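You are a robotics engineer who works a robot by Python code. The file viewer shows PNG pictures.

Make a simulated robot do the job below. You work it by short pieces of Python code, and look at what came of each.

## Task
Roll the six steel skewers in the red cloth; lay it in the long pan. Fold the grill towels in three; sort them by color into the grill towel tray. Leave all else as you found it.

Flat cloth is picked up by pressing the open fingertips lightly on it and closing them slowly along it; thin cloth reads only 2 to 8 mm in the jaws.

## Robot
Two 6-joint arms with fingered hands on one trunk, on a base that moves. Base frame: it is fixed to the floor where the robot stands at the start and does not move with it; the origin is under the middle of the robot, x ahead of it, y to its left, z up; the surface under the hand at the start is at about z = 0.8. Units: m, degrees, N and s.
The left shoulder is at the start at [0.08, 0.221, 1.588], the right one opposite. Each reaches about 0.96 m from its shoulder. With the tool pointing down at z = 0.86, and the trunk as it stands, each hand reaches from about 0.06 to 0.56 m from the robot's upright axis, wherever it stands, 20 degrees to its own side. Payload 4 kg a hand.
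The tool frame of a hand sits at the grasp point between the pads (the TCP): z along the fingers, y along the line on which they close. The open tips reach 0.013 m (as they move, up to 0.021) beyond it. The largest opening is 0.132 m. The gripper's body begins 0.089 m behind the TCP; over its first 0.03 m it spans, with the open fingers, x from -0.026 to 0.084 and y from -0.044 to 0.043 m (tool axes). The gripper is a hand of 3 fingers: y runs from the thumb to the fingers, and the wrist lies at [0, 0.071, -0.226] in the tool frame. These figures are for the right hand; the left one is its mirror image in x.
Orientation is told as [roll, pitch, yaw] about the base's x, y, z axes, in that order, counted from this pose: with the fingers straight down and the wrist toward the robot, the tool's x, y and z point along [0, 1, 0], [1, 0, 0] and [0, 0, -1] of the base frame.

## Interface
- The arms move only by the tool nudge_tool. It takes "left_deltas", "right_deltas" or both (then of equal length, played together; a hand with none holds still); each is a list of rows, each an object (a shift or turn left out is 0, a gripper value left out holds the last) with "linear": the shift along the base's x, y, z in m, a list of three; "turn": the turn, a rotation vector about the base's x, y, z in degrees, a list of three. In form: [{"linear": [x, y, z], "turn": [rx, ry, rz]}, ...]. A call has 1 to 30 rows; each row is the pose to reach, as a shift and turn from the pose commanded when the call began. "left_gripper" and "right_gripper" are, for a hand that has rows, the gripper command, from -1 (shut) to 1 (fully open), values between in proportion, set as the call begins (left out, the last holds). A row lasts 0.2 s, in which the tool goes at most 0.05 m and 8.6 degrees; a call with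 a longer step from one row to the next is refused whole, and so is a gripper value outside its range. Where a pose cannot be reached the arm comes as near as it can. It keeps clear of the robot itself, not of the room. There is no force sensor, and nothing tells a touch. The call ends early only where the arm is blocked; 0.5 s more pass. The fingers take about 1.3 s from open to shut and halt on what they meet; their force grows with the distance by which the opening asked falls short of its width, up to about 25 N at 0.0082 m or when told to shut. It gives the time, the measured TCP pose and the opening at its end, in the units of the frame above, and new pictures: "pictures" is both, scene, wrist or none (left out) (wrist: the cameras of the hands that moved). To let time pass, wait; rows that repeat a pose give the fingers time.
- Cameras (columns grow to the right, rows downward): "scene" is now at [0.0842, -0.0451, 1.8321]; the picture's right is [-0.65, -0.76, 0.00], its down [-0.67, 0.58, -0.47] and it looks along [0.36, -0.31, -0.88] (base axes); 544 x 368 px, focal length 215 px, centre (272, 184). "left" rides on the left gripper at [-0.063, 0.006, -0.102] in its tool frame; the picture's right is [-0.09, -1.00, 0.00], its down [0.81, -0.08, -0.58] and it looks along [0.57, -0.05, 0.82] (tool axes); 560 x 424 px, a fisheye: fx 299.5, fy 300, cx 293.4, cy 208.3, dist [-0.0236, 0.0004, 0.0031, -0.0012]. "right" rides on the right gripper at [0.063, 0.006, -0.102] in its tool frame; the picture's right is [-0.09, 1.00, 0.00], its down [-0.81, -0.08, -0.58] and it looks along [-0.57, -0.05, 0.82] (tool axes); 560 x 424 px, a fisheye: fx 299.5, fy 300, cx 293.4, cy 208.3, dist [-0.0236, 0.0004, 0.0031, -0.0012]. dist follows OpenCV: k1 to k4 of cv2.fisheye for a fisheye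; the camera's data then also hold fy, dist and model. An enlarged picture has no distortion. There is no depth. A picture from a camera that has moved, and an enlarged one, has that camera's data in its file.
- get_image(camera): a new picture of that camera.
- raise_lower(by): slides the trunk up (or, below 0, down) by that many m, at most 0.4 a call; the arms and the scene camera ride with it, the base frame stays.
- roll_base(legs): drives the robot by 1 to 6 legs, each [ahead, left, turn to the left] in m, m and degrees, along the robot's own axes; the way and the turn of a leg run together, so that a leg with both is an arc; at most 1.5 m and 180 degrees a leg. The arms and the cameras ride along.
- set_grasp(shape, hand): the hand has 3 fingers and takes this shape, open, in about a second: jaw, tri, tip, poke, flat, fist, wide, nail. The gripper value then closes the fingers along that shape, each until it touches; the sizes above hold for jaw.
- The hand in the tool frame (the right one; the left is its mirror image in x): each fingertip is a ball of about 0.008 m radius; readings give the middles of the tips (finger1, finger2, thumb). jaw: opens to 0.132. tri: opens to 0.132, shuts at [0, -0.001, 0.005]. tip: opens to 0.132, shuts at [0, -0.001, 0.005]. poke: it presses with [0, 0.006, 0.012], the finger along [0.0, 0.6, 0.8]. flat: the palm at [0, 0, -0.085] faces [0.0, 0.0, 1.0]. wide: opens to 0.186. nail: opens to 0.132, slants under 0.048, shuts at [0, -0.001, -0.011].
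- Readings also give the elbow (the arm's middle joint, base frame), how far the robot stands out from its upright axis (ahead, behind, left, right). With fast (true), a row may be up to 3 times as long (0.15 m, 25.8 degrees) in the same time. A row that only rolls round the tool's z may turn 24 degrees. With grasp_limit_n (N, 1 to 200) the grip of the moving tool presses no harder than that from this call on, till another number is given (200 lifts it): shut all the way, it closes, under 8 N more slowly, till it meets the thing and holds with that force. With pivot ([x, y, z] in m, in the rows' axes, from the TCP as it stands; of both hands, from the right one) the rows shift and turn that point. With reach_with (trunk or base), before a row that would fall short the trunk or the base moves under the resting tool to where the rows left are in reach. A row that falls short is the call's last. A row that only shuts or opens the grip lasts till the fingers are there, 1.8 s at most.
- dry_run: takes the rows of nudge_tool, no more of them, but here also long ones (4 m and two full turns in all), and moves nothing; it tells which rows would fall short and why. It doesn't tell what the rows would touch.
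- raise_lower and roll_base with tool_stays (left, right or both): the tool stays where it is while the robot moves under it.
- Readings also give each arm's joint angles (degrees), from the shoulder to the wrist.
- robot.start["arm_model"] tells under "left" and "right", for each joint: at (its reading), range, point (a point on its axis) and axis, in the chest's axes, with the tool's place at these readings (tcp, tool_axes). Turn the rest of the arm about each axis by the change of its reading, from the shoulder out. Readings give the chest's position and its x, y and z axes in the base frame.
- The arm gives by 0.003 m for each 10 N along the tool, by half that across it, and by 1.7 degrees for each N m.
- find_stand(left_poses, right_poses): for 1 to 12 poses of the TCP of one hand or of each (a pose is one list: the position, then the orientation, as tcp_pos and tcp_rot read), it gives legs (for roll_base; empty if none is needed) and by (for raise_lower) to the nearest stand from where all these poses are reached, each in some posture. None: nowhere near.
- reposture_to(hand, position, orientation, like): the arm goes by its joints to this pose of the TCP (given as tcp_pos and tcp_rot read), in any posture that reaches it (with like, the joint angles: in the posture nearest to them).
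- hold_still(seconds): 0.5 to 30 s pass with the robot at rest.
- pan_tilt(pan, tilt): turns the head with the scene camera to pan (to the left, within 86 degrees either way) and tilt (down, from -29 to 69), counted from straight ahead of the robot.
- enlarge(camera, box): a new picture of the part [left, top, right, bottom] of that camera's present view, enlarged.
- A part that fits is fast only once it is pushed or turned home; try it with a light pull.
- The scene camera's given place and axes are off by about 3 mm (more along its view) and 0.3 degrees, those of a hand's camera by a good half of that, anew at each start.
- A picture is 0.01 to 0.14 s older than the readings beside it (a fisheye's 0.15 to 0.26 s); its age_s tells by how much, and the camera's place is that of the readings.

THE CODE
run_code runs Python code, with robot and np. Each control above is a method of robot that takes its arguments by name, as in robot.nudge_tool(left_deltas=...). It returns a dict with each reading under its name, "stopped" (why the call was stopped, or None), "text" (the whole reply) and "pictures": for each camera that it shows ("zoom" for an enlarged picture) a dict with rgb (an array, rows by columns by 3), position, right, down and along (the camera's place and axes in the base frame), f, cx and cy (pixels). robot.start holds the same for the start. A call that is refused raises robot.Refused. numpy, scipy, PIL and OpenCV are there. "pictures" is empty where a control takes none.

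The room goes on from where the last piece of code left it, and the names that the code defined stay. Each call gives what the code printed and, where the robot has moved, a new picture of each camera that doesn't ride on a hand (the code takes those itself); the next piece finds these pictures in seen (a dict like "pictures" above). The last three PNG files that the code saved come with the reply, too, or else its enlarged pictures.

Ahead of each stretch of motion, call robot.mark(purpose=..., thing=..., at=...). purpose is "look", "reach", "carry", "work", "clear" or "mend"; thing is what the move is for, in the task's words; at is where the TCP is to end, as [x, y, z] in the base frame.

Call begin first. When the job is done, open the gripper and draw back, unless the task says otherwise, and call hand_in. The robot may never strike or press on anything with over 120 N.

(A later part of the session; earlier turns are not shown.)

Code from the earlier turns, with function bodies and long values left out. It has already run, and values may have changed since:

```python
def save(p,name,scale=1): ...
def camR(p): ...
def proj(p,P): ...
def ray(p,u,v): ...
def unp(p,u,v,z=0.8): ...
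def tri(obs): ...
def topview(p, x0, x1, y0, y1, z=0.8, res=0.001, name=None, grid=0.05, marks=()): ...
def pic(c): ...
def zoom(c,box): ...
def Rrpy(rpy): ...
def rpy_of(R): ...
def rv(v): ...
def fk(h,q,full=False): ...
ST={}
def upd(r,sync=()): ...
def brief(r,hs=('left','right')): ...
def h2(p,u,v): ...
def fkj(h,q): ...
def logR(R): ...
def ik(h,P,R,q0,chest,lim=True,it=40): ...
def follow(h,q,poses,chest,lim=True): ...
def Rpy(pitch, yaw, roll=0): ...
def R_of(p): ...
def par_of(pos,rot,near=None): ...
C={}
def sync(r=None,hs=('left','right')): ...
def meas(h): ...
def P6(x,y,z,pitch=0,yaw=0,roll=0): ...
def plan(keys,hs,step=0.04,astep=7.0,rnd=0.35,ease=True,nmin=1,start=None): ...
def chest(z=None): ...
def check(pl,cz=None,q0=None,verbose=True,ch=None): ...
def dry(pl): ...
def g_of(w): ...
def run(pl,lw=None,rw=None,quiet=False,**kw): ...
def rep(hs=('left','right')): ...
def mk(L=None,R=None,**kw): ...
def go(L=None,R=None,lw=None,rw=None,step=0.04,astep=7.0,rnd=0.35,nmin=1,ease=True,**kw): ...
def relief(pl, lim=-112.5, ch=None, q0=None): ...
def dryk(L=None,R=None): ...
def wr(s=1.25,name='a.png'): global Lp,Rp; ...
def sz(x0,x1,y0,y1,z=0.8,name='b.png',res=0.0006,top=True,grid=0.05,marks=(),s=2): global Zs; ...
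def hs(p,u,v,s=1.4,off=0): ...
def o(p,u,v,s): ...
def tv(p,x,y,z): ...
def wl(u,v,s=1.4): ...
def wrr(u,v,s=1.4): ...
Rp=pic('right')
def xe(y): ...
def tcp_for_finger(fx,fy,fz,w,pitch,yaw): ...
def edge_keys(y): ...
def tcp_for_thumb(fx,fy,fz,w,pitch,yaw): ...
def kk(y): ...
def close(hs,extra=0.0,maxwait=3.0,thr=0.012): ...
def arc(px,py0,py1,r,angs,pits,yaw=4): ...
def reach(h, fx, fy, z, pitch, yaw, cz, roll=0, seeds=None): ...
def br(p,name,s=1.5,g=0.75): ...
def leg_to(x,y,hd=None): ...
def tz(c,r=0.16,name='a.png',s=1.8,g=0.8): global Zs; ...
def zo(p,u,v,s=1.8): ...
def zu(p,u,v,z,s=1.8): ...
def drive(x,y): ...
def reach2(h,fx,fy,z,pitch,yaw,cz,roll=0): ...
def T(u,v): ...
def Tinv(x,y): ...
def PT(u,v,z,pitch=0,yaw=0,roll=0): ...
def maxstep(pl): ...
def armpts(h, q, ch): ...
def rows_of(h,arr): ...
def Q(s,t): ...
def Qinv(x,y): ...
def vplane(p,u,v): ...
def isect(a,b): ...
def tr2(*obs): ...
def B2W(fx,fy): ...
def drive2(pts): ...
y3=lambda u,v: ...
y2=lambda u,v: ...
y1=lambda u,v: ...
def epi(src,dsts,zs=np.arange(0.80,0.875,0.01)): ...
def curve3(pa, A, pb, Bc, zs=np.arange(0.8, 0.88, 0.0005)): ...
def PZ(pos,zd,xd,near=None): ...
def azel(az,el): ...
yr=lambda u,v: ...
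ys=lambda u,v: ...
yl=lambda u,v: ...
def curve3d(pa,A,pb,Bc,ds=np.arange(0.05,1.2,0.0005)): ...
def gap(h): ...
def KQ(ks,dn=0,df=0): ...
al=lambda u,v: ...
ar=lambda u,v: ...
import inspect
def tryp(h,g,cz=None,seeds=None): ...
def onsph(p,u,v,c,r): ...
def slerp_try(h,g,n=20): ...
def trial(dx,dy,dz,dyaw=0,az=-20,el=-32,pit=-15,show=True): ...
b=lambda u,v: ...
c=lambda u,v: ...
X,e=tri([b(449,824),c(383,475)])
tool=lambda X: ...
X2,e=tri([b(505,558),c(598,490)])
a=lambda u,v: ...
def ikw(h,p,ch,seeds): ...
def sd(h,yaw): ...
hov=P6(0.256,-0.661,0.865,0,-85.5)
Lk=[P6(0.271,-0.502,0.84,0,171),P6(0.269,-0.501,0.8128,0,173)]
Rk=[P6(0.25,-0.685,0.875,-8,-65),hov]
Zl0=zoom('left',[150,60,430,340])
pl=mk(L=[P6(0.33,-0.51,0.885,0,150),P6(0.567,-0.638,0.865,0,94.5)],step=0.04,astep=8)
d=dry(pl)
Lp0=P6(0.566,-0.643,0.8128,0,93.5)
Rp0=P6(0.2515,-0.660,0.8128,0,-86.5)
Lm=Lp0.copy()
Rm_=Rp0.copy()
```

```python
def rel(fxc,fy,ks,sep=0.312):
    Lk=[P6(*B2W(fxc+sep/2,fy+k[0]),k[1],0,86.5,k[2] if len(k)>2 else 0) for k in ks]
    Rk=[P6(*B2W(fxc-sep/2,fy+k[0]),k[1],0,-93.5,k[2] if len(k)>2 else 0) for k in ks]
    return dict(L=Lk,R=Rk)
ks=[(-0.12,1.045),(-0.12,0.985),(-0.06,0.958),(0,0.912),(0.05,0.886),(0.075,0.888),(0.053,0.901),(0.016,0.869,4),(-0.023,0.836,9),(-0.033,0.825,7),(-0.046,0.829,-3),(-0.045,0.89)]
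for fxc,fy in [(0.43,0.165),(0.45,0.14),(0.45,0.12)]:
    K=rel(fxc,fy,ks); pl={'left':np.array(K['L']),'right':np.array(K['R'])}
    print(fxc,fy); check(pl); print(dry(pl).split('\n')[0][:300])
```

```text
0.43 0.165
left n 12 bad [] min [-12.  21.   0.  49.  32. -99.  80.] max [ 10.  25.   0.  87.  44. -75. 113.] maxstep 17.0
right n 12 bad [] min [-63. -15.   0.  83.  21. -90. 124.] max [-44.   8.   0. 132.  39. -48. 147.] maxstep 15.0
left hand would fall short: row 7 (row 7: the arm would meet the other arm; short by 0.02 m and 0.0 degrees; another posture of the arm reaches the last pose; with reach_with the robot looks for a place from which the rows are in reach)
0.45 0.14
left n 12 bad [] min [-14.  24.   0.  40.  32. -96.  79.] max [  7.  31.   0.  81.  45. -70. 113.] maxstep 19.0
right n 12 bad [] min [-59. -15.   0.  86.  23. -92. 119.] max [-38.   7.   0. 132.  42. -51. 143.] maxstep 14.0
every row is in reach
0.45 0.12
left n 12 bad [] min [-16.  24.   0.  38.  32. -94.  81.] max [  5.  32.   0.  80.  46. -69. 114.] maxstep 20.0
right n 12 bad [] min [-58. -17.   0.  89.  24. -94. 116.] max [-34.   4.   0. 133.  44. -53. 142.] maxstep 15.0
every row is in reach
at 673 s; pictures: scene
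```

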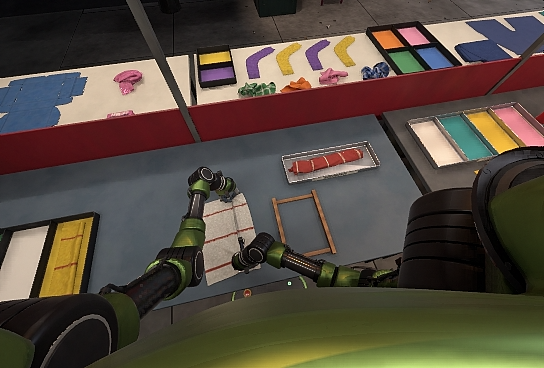

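```python
K=rel(0.458,0.025,[(0,1.06)],sep=0.3125)
Lm=C['left']+(K['L'][0]-C['left'])*0.15; Lm[2]=0.90; Rm_=C['right']+(K['R'][0]-C['right'])*0.15; Rm_[2]=0.90
pl=mk(L=[Lm]+K['L'],R=[Rm_]+K['R'],step=0.025); check(pl); d=dry(pl); assert 'short' not in d, d
robot.mark(purpose='carry',thing='white grill towel',at=[float(v) for v in K['L'][0][:3]])
run(pl)
print(ST['left_fingertips'],ST['right_fingertips'])
wr(1.4,'a.png')
S=pic('scene'); uv=proj(S,[[0.48,-0.71,0.98]])[0]; Zs=zoom('scene',[uv[0]-75,uv[1]-55,uv[0]+75,uv[1]+55]); br(Zs,'b.png',2,0.8)
```

```text
left n 12 bad [] min [-13.  14.   0.  64.  39. -98.  93.] max [ -7.  30.   0.  81.  41. -73. 113.] maxstep 5.0
right n 12 bad [] min [-52. -17.   0.  98.  30. -95. 124.] max [-37.  -9.   0. 132.  33. -56. 138.] maxstep 5.0
t676.8 left [ 0.6342 -0.7231  1.0628 -0.0119 86.6     0.1996] err mm [ 0.8 -1.2  2.8] w 0.0001 tipz [0.0059, 0.0054, 0.0032] chest 1.5073
t676.8 right [  0.3229  -0.7029   1.0599  -0.0937 -93.5     -0.1059] err mm [ 1.5  0.4 -0.1] w 0.0000 tipz [0.006, 0.0053, 0.004] chest 1.5073
[[-0.0117, 0.0024, 0.0059], [0.0115, 0.0029, 0.0054], [-0.0001, -0.0074, 0.0032]] [[0.0116, 0.0032, 0.006], [-0.0129, 0.0033, 0.0053], [-0.0006, -0.0097, 0.004]]
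at 678 s; pictures: scene, a.png, b.png
```

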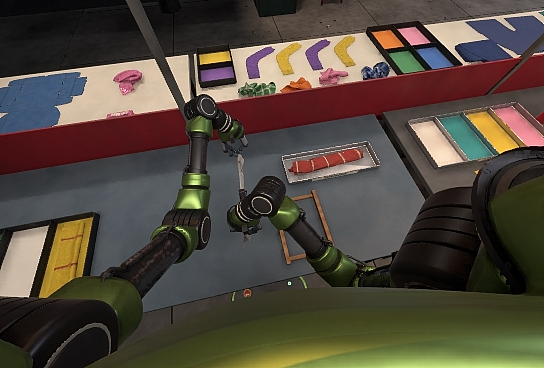

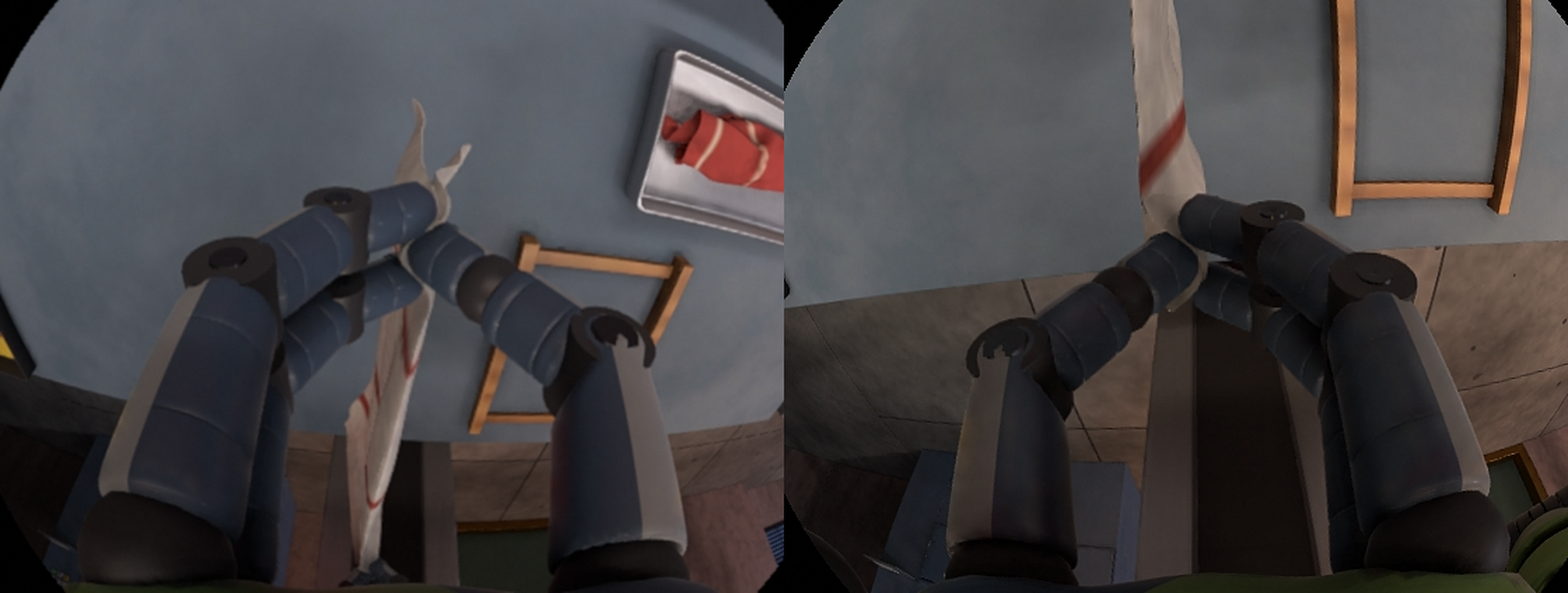

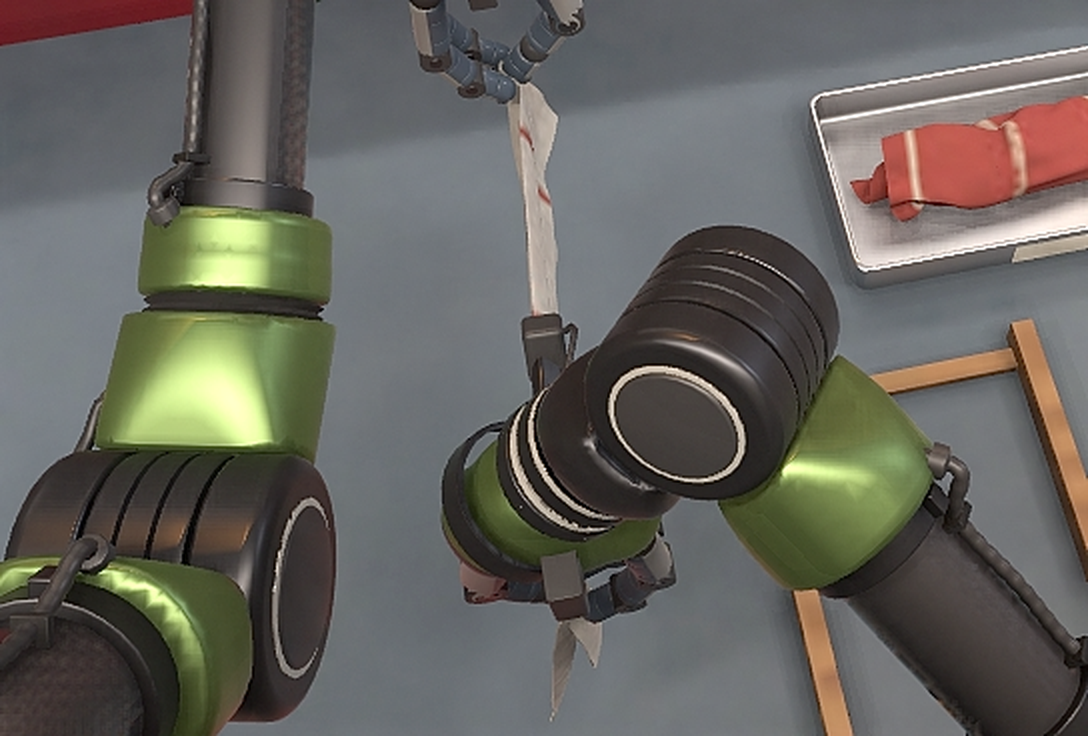

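```python
robot.mark(purpose='carry',thing='white grill towel',at=[0.61,0.12,1.06])
drive(-0.005,0.135)
print(ST['left_fingertips'],ST['right_fingertips'])
wr(1.4,'a.png')
sz(0.22,0.72,-0.08,0.55,z=0.846,name='b.png',res=0.0006)
```

```text
base [-0.0017, 0.1243, -3.7] dt 5.6
t682.4 left [ 0.6124  0.1067  1.0623  0.0865 86.2     0.2062] err mm [0. 0. 0.] w 0.0001 tipz [0.0059, 0.0054, 0.0032] chest 1.5081
t682.4 right [  0.2998   0.1298   1.0598  -0.0932 -93.8     -0.1064] err mm [0. 0. 0.] w 0.0000 tipz [0.006, 0.0053, 0.004] chest 1.5081
[[-0.0117, 0.0024, 0.0059], [0.0115, 0.0029, 0.0054], [-0.0001, -0.0074, 0.0032]] [[0.0116, 0.0032, 0.006], [-0.0129, 0.0033, 0.0053], [-0.0006, -0.0097, 0.004]]
at 684 s; pictures: scene, a.png, b.png
```

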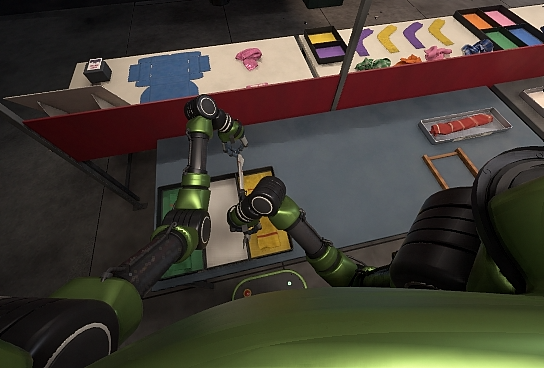

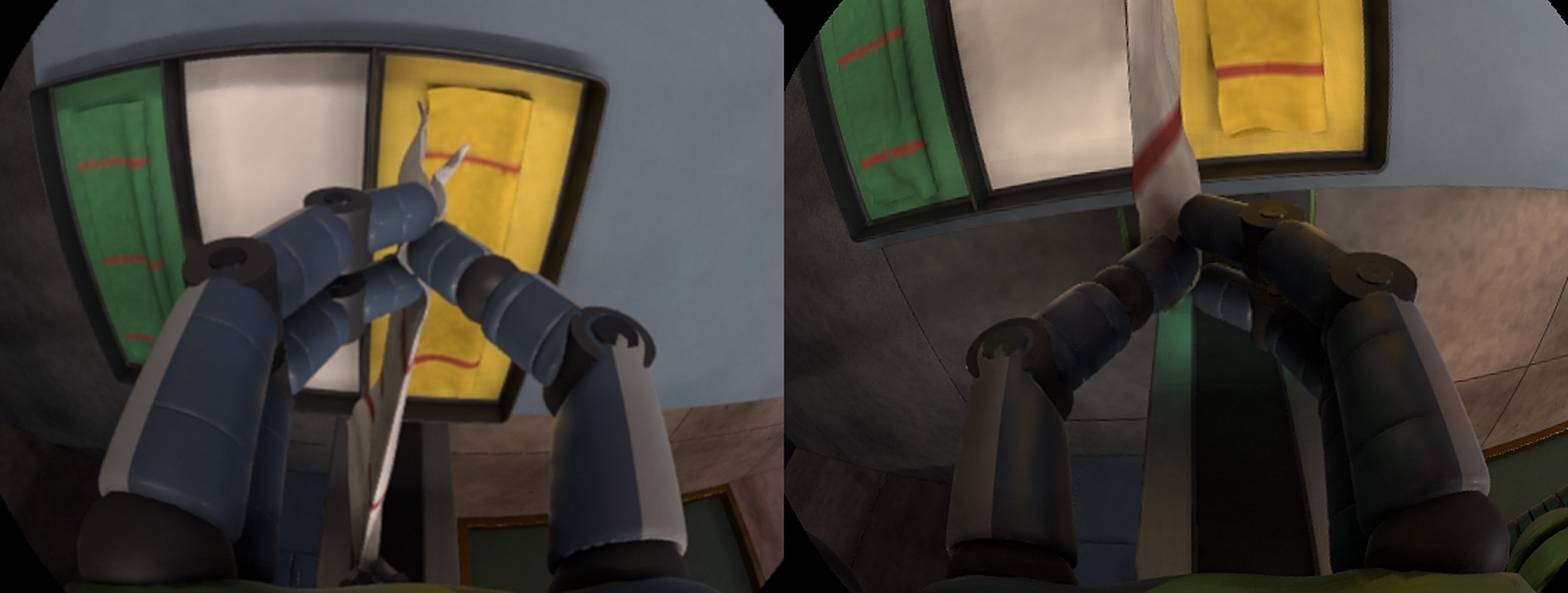

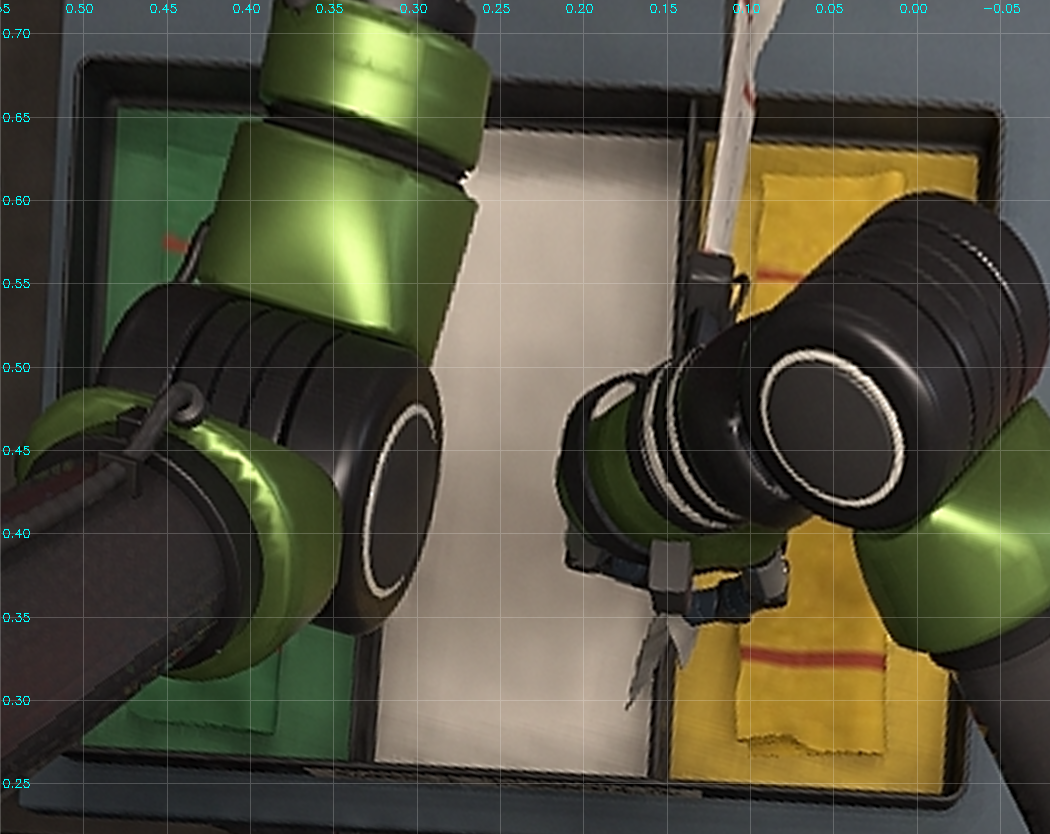

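```python
topview(Lp,0.22,0.72,-0.06,0.44,z=0.804,res=0.0005,name='a.png',grid=0.05);
topview(Rp,0.20,0.50,-0.06,0.44,z=0.804,res=0.0005,name='b.png',grid=0.05);
S=pic('scene'); uv=proj(S,[[0.45,0.12,0.95]])[0]; Zs=zoom('scene',[uv[0]-70,uv[1]-65,uv[0]+70,uv[1]+60]); br(Zs,'c.png',2.5,0.8)
for uv in [(186,62),(370,54)]: print(unp(*wl(*uv),0.804).round(4))
for uv in [(990,191)]: print(unp(*wrr(*uv),0.804).round(4))
```

```text
[0.6701 0.3151 0.804 ]
[0.6604 0.1446 0.804 ]
[0.2687 0.3419 0.804 ]
at 685 s; pictures: a.png, b.png, c.png
```

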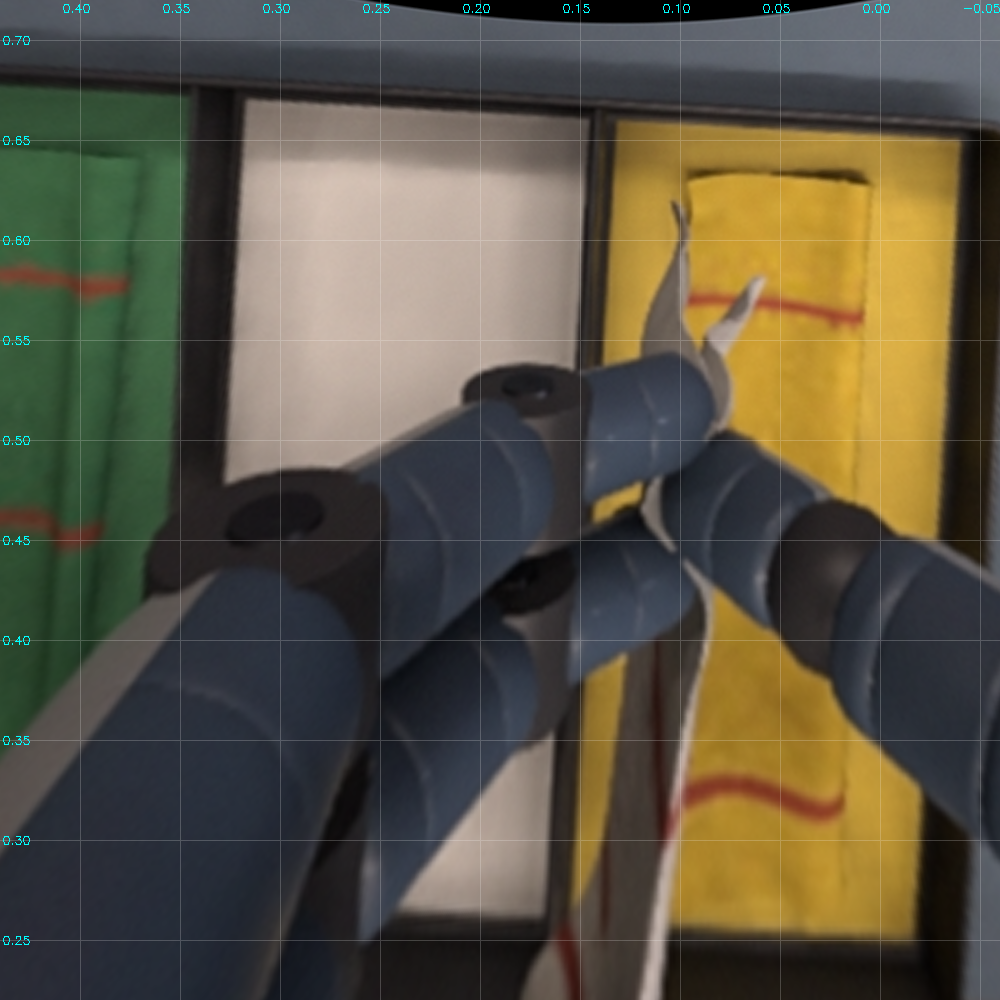

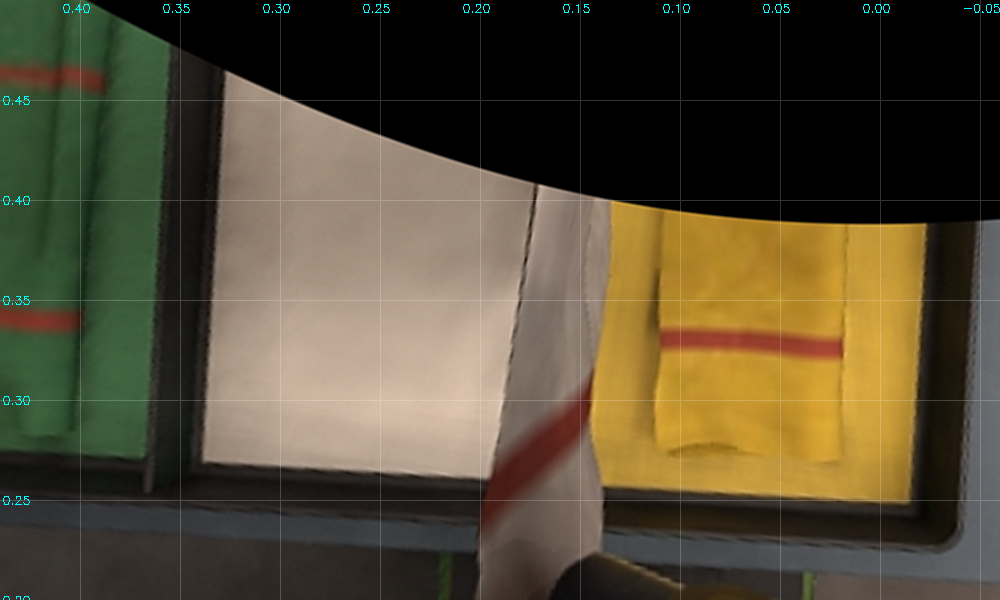

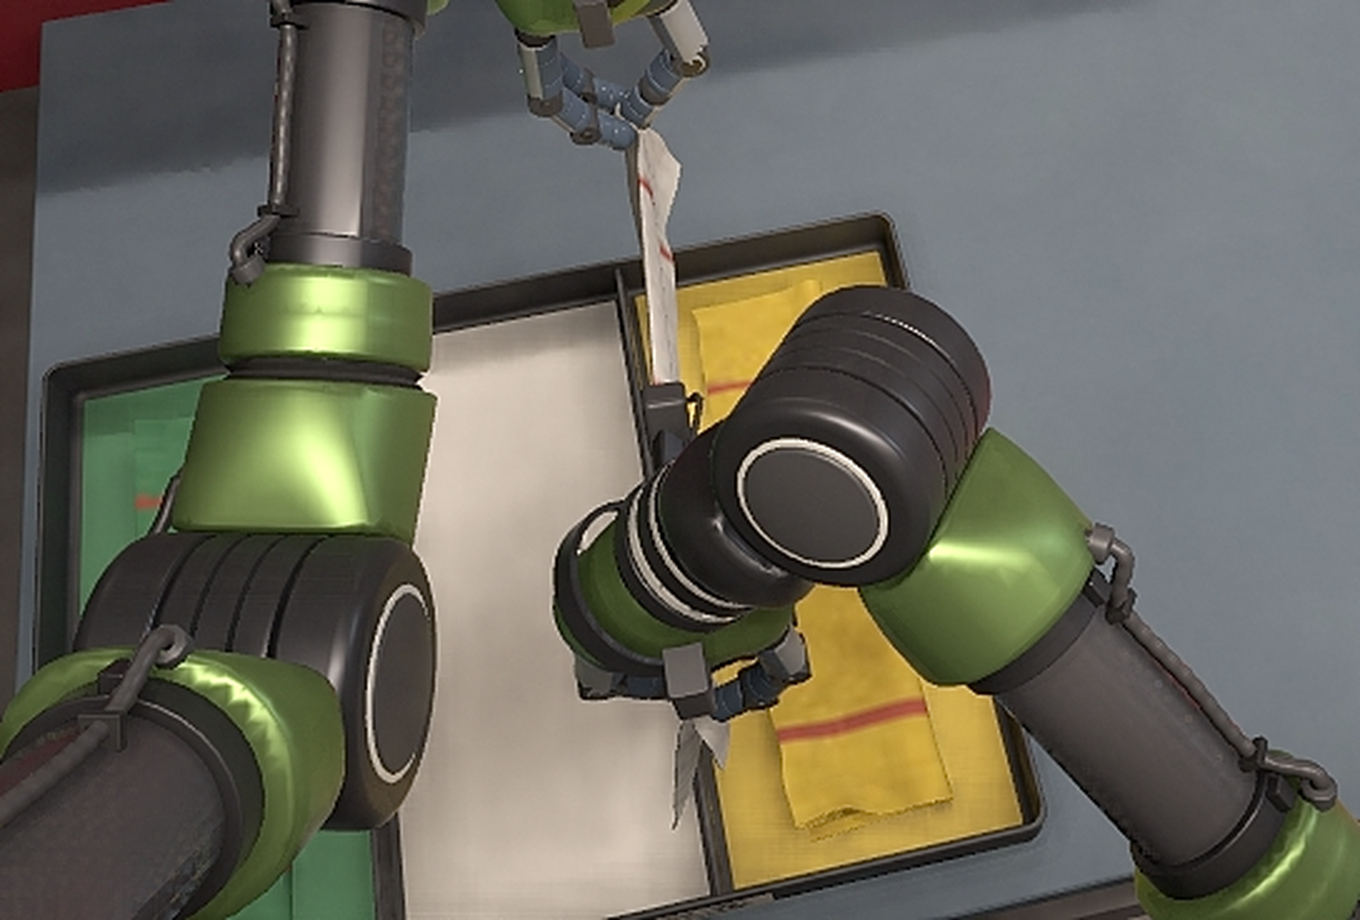

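```python
Zl=zoom('left',[200,250,340,424]); br(Zl,'a.png',1.8,0.6)
Zs2=zoom('scene',[228,215,268,250]); br(Zs2,'b.png',1.6,0.7)
Zs3=zoom('scene',[222,140,262,195]); br(Zs3,'c.png',1.8,0.7)
```

```text
at 685 s; pictures: a.png, b.png, c.png
```

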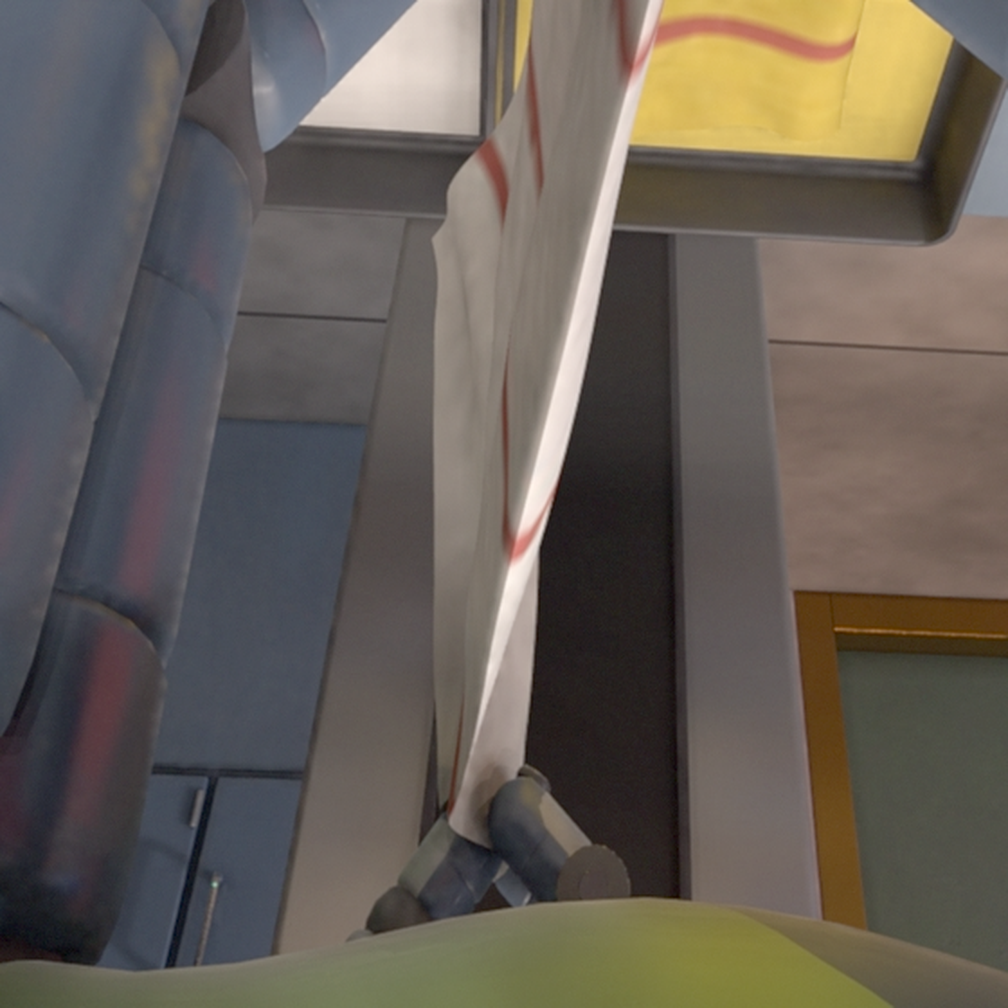

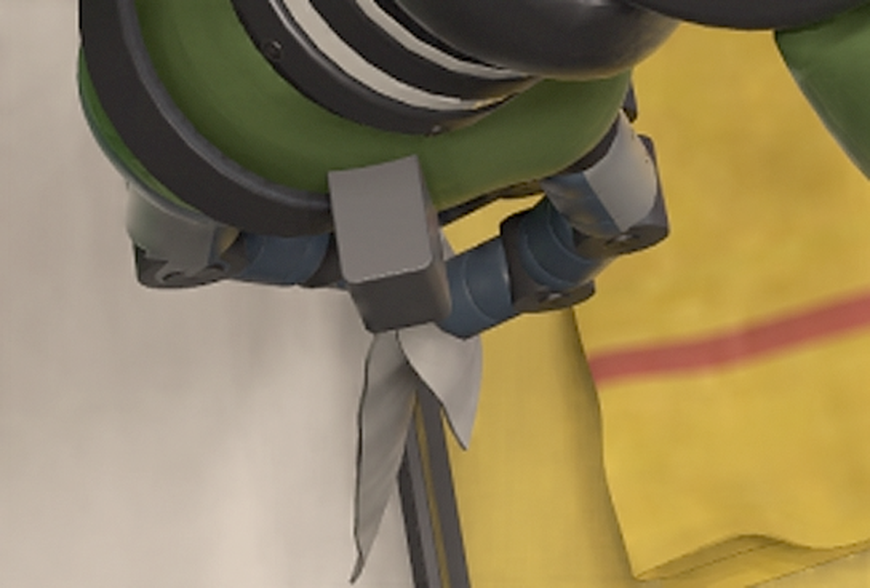

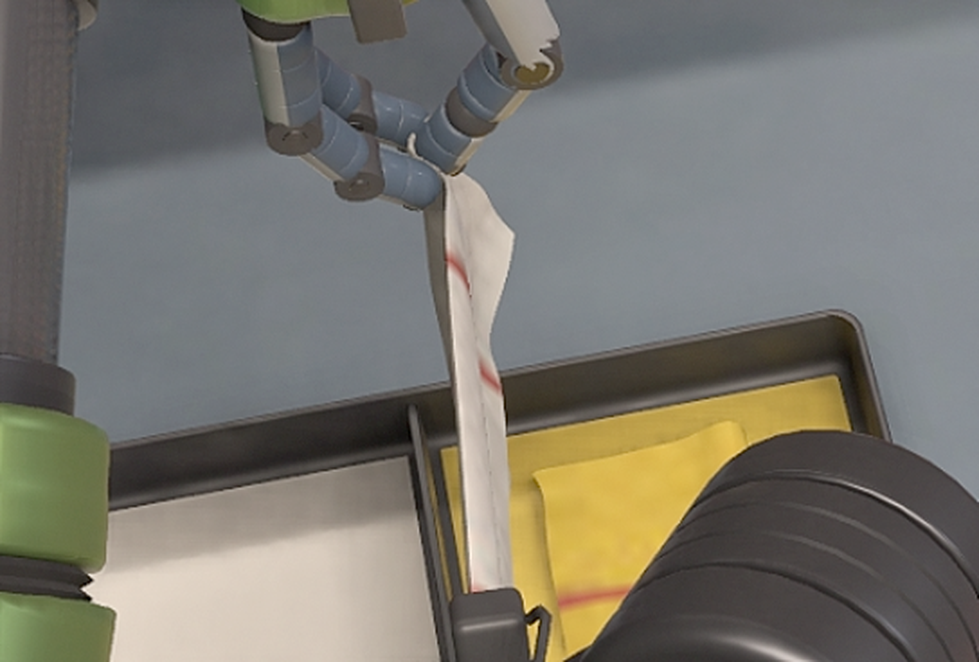

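```python
CC=np.array([0.465,0.242]); ca,sa=np.cos(np.radians(-3.0)),np.sin(np.radians(-3.0))
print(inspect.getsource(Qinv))
Xn,e=tri([zo(Zs2,351,583,1.6),zo(Zl,432,238,1.8)]); print('hem near',Xn.round(4),e,Qinv(Xn[:2]))
Xf=unp(*wl(415,99),Xn[2]); print('hem far',Xf.round(4),Qinv(Xf[:2]))
for uv in [(485,143),(500,112),(525,70)]:
    X=unp(*zo(Zl,*uv,1.8),Xn[2]); print(uv,X.round(3),np.round(Qinv(X[:2]),3))
X,e=tri([zo(Zs3,514,236,1.8),wl(469,145)]); print('flap far',X.round(4),e,Qinv(X[:2]))
print('hands',Qinv(C['left'][:2]),Qinv(C['right'][:2]))
for uv in [(413,407)]: print('divider top',Qinv(unp(*zo(Zs3,*uv,1.8),0.846)[:2]),Qinv(unp(*zo(Zs2,435,585,1.6),0.846)[:2]))
```

```text
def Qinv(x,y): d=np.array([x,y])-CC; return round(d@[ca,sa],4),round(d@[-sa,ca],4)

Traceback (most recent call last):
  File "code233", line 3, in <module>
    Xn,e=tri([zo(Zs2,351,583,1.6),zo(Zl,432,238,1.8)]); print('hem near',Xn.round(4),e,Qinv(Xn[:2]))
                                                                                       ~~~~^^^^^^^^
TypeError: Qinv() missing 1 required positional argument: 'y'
at 685 s; pictures: none, as the robot has not moved
```

```python
qi=lambda X: np.round(Qinv(X[0],X[1]),4)
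print('hem near',Xn.round(4),e,qi(Xn))
Xf=unp(*wl(415,99),Xn[2]); print('hem far',Xf.round(4),qi(Xf))
for uv in [(485,143),(500,112),(525,70)]:
    X=unp(*zo(Zl,*uv,1.8),Xn[2]); print(uv,X.round(3),qi(X))
X,e=tri([zo(Zs3,514,236,1.8),wl(469,145)]); print('flap far',X.round(4),e,qi(X))
print('hands',qi(C['left']),qi(C['right']))
print('divider top',qi(unp(*zo(Zs3,413,407,1.8),0.846)),qi(unp(*zo(Zs2,440,585,1.6),0.846)))
```

```text
hem near [0.2866 0.1738 0.8762] [5.3775717734790325, 3.111806295547681] [-0.1745 -0.0775]
hem far [0.6318 0.1071 0.8762] [ 0.1736 -0.126 ]
(485, 143) [0.339 0.154 0.876] [-0.1216 -0.0941]
(500, 112) [0.354 0.149 0.876] [-0.1058 -0.0989]
(525, 70) [0.374 0.14  0.876] [-0.0853 -0.1066]
flap far [0.629  0.0824 0.9869] [2.66260519207832, 2.775372102520651] [ 0.1721 -0.1508]
hands [ 0.1543 -0.1274] [-0.1591 -0.1207]
divider top [ 0.1977 -0.0987] [-0.1734 -0.098 ]
at 685 s; pictures: none, as the robot has not moved
```

```python
SN,SF=-0.1575,0.155
def KW(ks,dn=0,df=0):
    g=lambda k,i: k[i] if len(k)>i else 0
    Ll=[P6(*Q(SF,k[0]+df),k[1],0,87,g(k,2)) for k in ks]
    Rr=[P6(*Q(SN,k[0]+dn+g(k,3)),k[1],0,-93,g(k,2)) for k in ks]
    return dict(L=Ll,R=Rr)
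k1=[(-0.124,1.045,0,-0.028),(-0.122,0.995,0,-0.026),(-0.05,0.978,0,-0.012),(0,0.948,0,-0.004),(0.04,0.908),(0.07,0.889)]
pl=mk(**KW(k1),step=0.02,rnd=0.3); check(pl); print(dry(pl))
k2=k1[-2:]+[(0.09,0.888),(0.06,0.901),(0.016,0.869,4),(-0.023,0.836,9),(-0.033,0.825,7),(-0.046,0.829,-3),(-0.045,0.89)]
K=KW(k2); p2={'left':np.array(K['L']),'right':np.array(K['R'])}; check(p2); print(dry(p2))
```

```text
left n 18 bad [] min [-14.  25.   0.  57.  39. -97.  81.] max [  7.  29.   0.  80.  40. -89. 113.] maxstep 3.0
right n 18 bad [] min [-59. -15.   0.  85.  24. -95. 129.] max [-32.   7.   0. 133.  33. -59. 142.] maxstep 4.0
every row is in reach
left fingertips at the last pose, as now bent (base frame): [[0.636, 0.307, 0.884], [0.612, 0.309, 0.884], [0.623, 0.298, 0.886]]
right fingertips at the last pose, as now bent (base frame): [[0.324, 0.318, 0.883], [0.3, 0.319, 0.884], [0.313, 0.331, 0.885]]
left n 9 bad [] min [ -7.  25.   0.  36.  32. -90.  78.] max [  9.  32.   0.  62.  46. -69.  90.] maxstep 21.0
right n 9 bad [] min [-60.  -7.   0.  81.  23. -65. 118.] max [-46.  10.   0. 101.  43. -52. 143.] maxstep 14.0
every row is in reach
left fingertips at the last pose, as now bent (base frame): [[0.629, 0.192, 0.885], [0.606, 0.194, 0.885], [0.617, 0.183, 0.887]]
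right fingertips at the last pose, as now bent (base frame): [[0.318, 0.203, 0.884], [0.294, 0.204, 0.885], [0.307, 0.216, 0.886]]
at 685 s; pictures: scene
```

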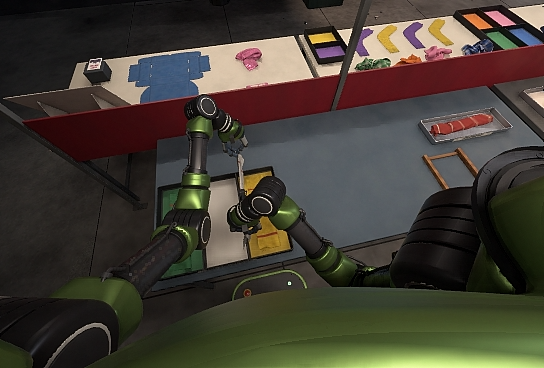

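```python
robot.mark(purpose='work',thing='white grill towel: fold it in three into the white compartment',at=[float(v) for v in list(Q(SF,0.07))+[0.889]])
pl=mk(**KW(k1[:2]),step=0.016,rnd=0.3); run(pl)
wr(1.4,'a.png')
S=pic('scene'); uv=proj(S,[[0.45,0.12,0.9]])[0]; Zs=zoom('scene',[uv[0]-60,uv[1]-58,uv[0]+60,uv[1]+55]); br(Zs,'c.png',2.2,0.8)
Zl=zoom('left',[200,250,340,424]); br(Zl,'b.png',1.5,0.6)
```

```text
t686.9 left [ 0.6123  0.1121  0.9967  0.0941 86.7     0.1056] err mm [-1.1  0.   1.7] w 0.0001 tipz [0.0059, 0.0054, 0.0032] chest 1.5074
t686.9 right [  0.3017   0.1044   0.9954   0.0059 -93.4     -0.0998] err mm [1.7 2.  0.4] w 0.0000 tipz [0.006, 0.0053, 0.004] chest 1.5074
at 689 s; pictures: scene, a.png, c.png, b.png
```

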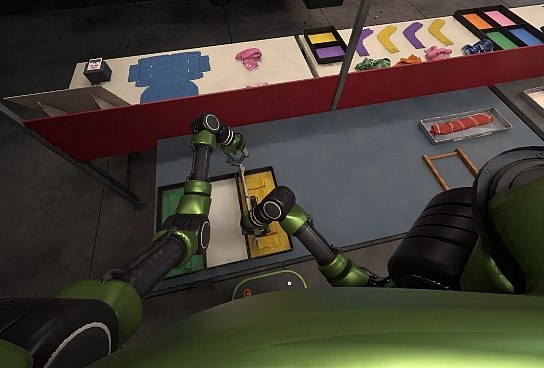

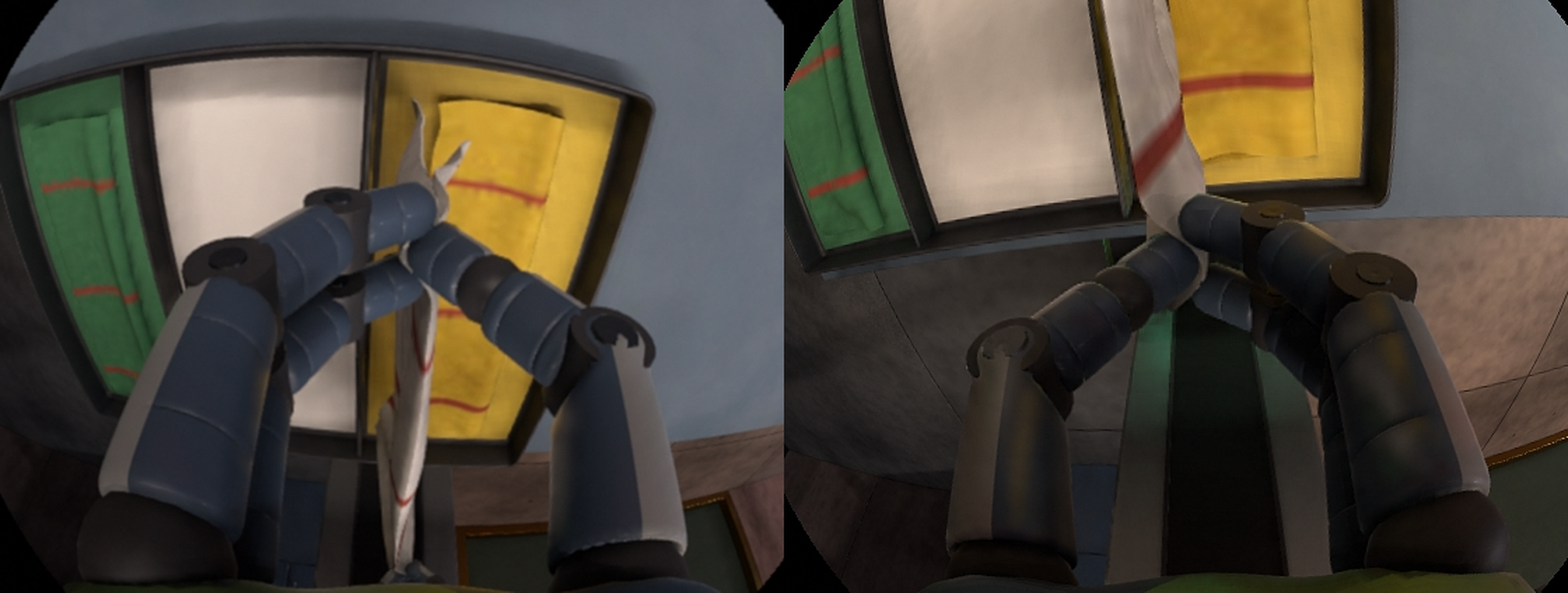

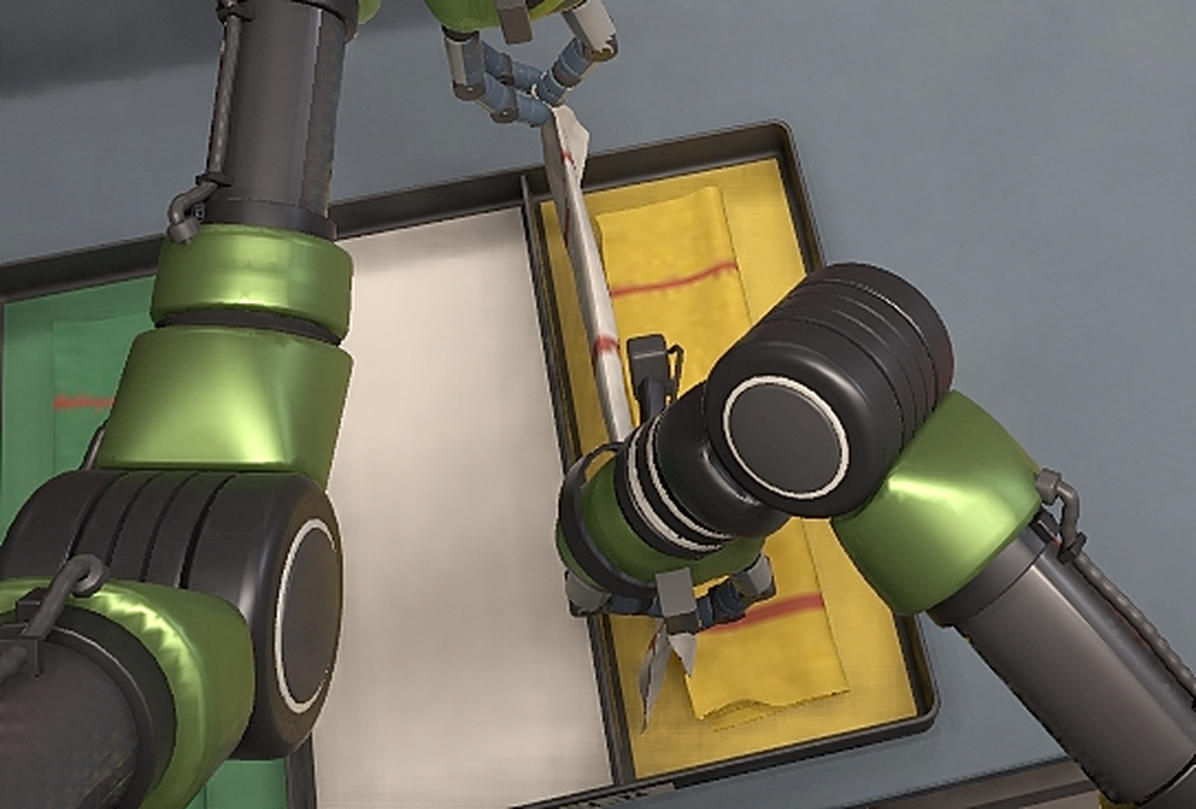

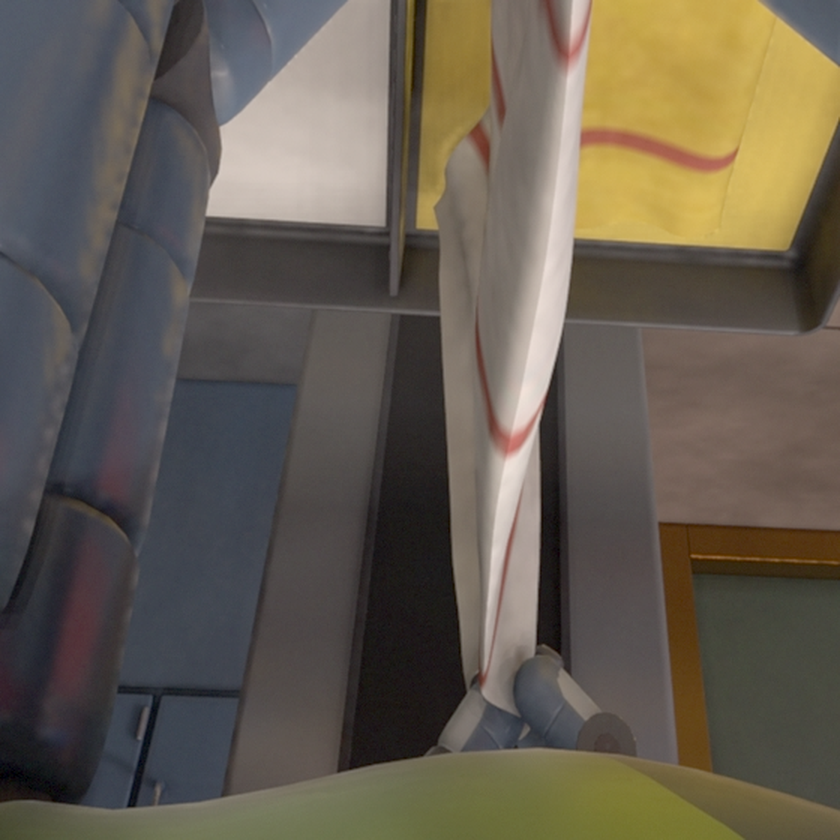

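```python
pl=mk(**KW(k1[2:]),step=0.018,rnd=0.3); d=dry(pl); assert 'short' not in d, d
run(pl); upd(robot.hold_still(seconds=0.5))
wr(1.4,'a.png')
sz(0.22,0.72,0.0,0.45,z=0.806,name='b.png',res=0.0005)
```

```text
t695.4 left [ 0.6237  0.3069  0.8889  0.0051 87.1    -0.0999] err mm [ 0.2  3.1 -0.1] w 0.0001 tipz [0.0059, 0.0054, 0.0032] chest 1.5075
t695.4 right [  0.3128   0.3225   0.889    0.0059 -93.4     -0.0998] err mm [1.4 2.4 0. ] w 0.0000 tipz [0.006, 0.0053, 0.004] chest 1.5075
at 696 s; pictures: scene, a.png, b.png
```

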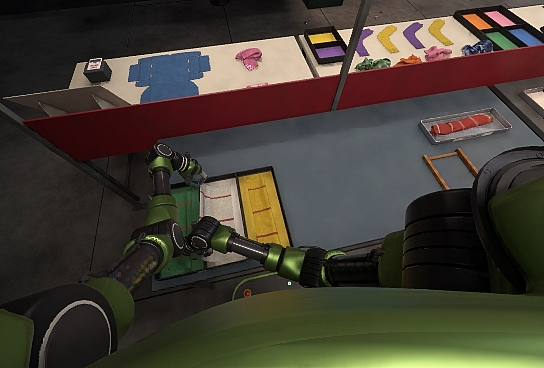

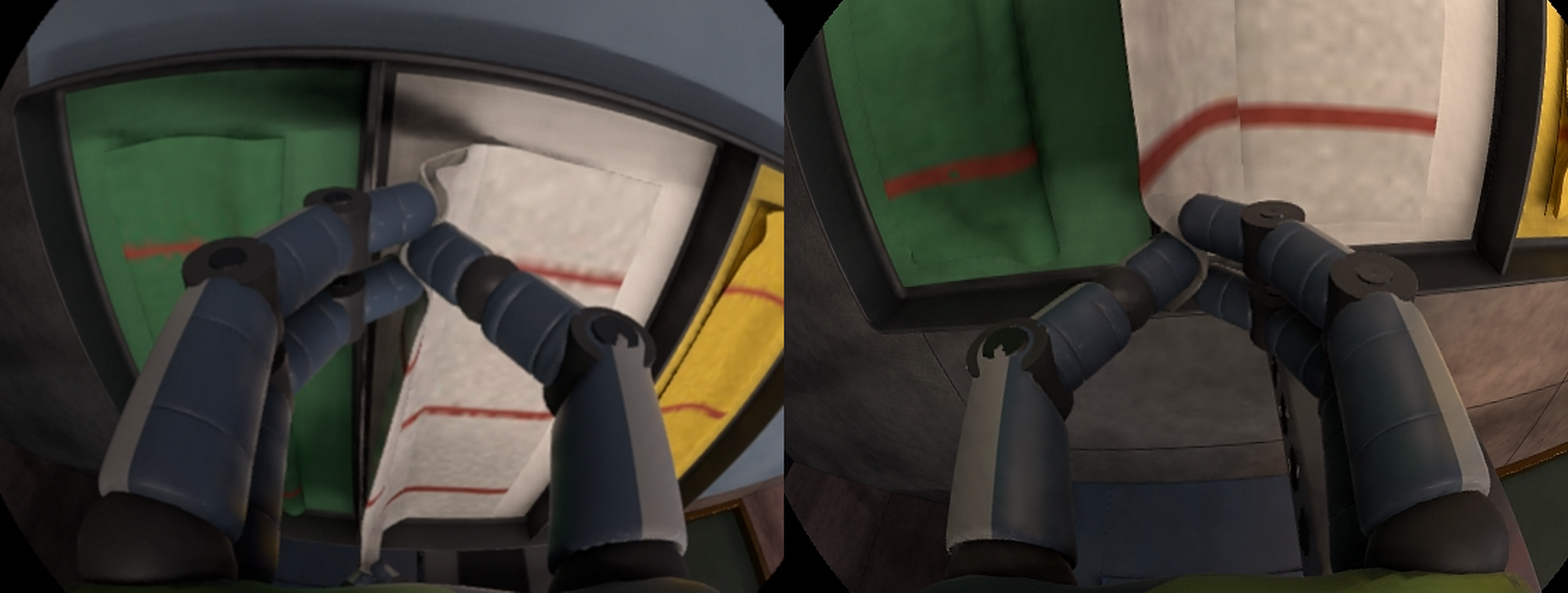

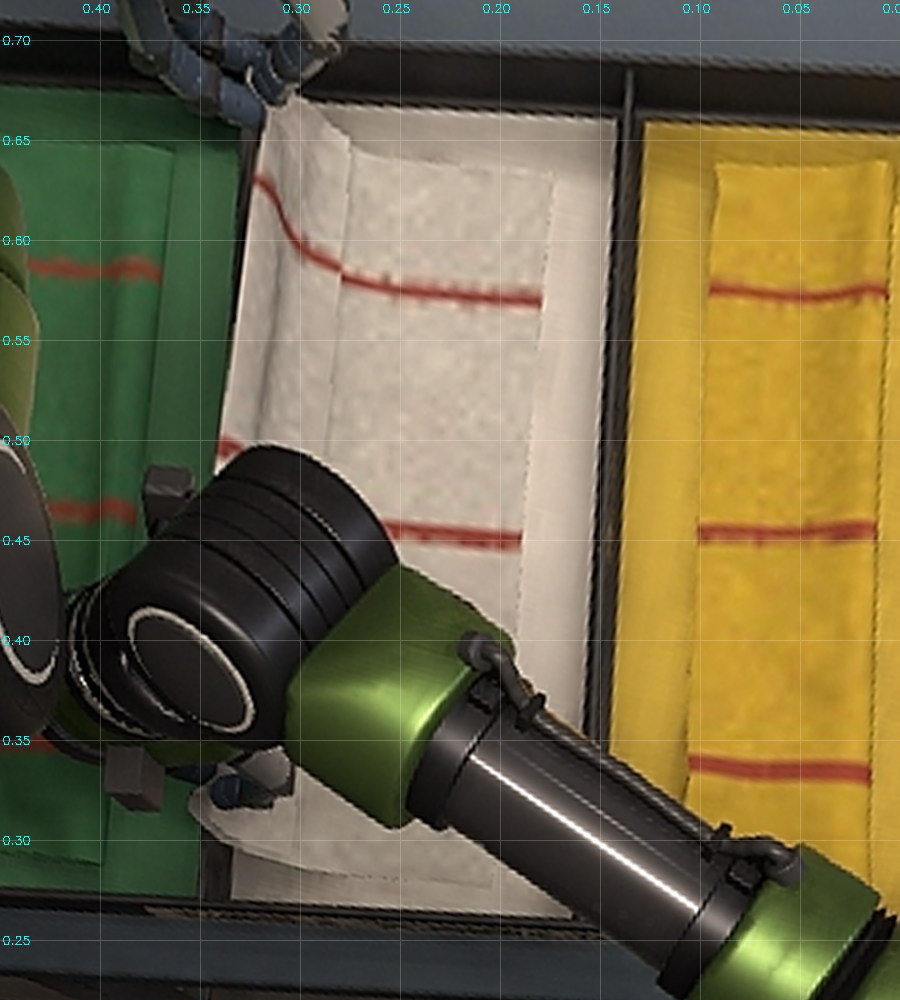

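```python
print('B far',qi(unp(*wl(661,184),0.806)),qi(unp(*wl(617,289),0.806)),'B near(Lcam)',qi(unp(*wl(507,492),0.806)))
print('B near',qi(unp(*wrr(1444,5),0.806)),qi(unp(*wrr(1436,126),0.806)),qi(unp(*wrr(1428,195),0.806)))
for z in (0.812,0.82): print('A',z,qi(unp(*wrr(1234,5),z)),qi(unp(*wrr(1239,112),z)),qi(unp(*wrr(1243,190),z)),qi(unp(*wl(472,145),z)))
print('scene B',[qi([x,y+0.004]) for x,y in [(0.63,0.174),(0.565,0.179),(0.445,0.190)]],'A',[qi([x,y+0.004]) for x,y in [(0.635,0.275),(0.58,0.279),(0.49,0.286)]])
Zl=zoom('left',[270,70,490,230]); br(Zl,'c.png',1.6,0.8)
```

```text
B far [ 0.1695 -0.0587] [ 0.1013 -0.0548] B near(Lcam) [-0.1374 -0.0486]
B near [-0.0725 -0.0494] [-0.1346 -0.0466] [-0.1722 -0.0466]
A 0.812 [-0.0801  0.051 ] [-0.127   0.0526] [-0.1634  0.0529] [0.1726 0.0473]
A 0.82 [-0.0807  0.0517] [-0.1255  0.0533] [-0.1602  0.0536] [0.1746 0.0487]
scene B [array([ 0.1681, -0.0553]), array([ 0.103 , -0.0537]), array([-0.0175, -0.049 ])] A [array([0.1678, 0.0458]), array([0.1127, 0.047 ]), array([0.0225, 0.0492])]
at 696 s; pictures: c.png
```

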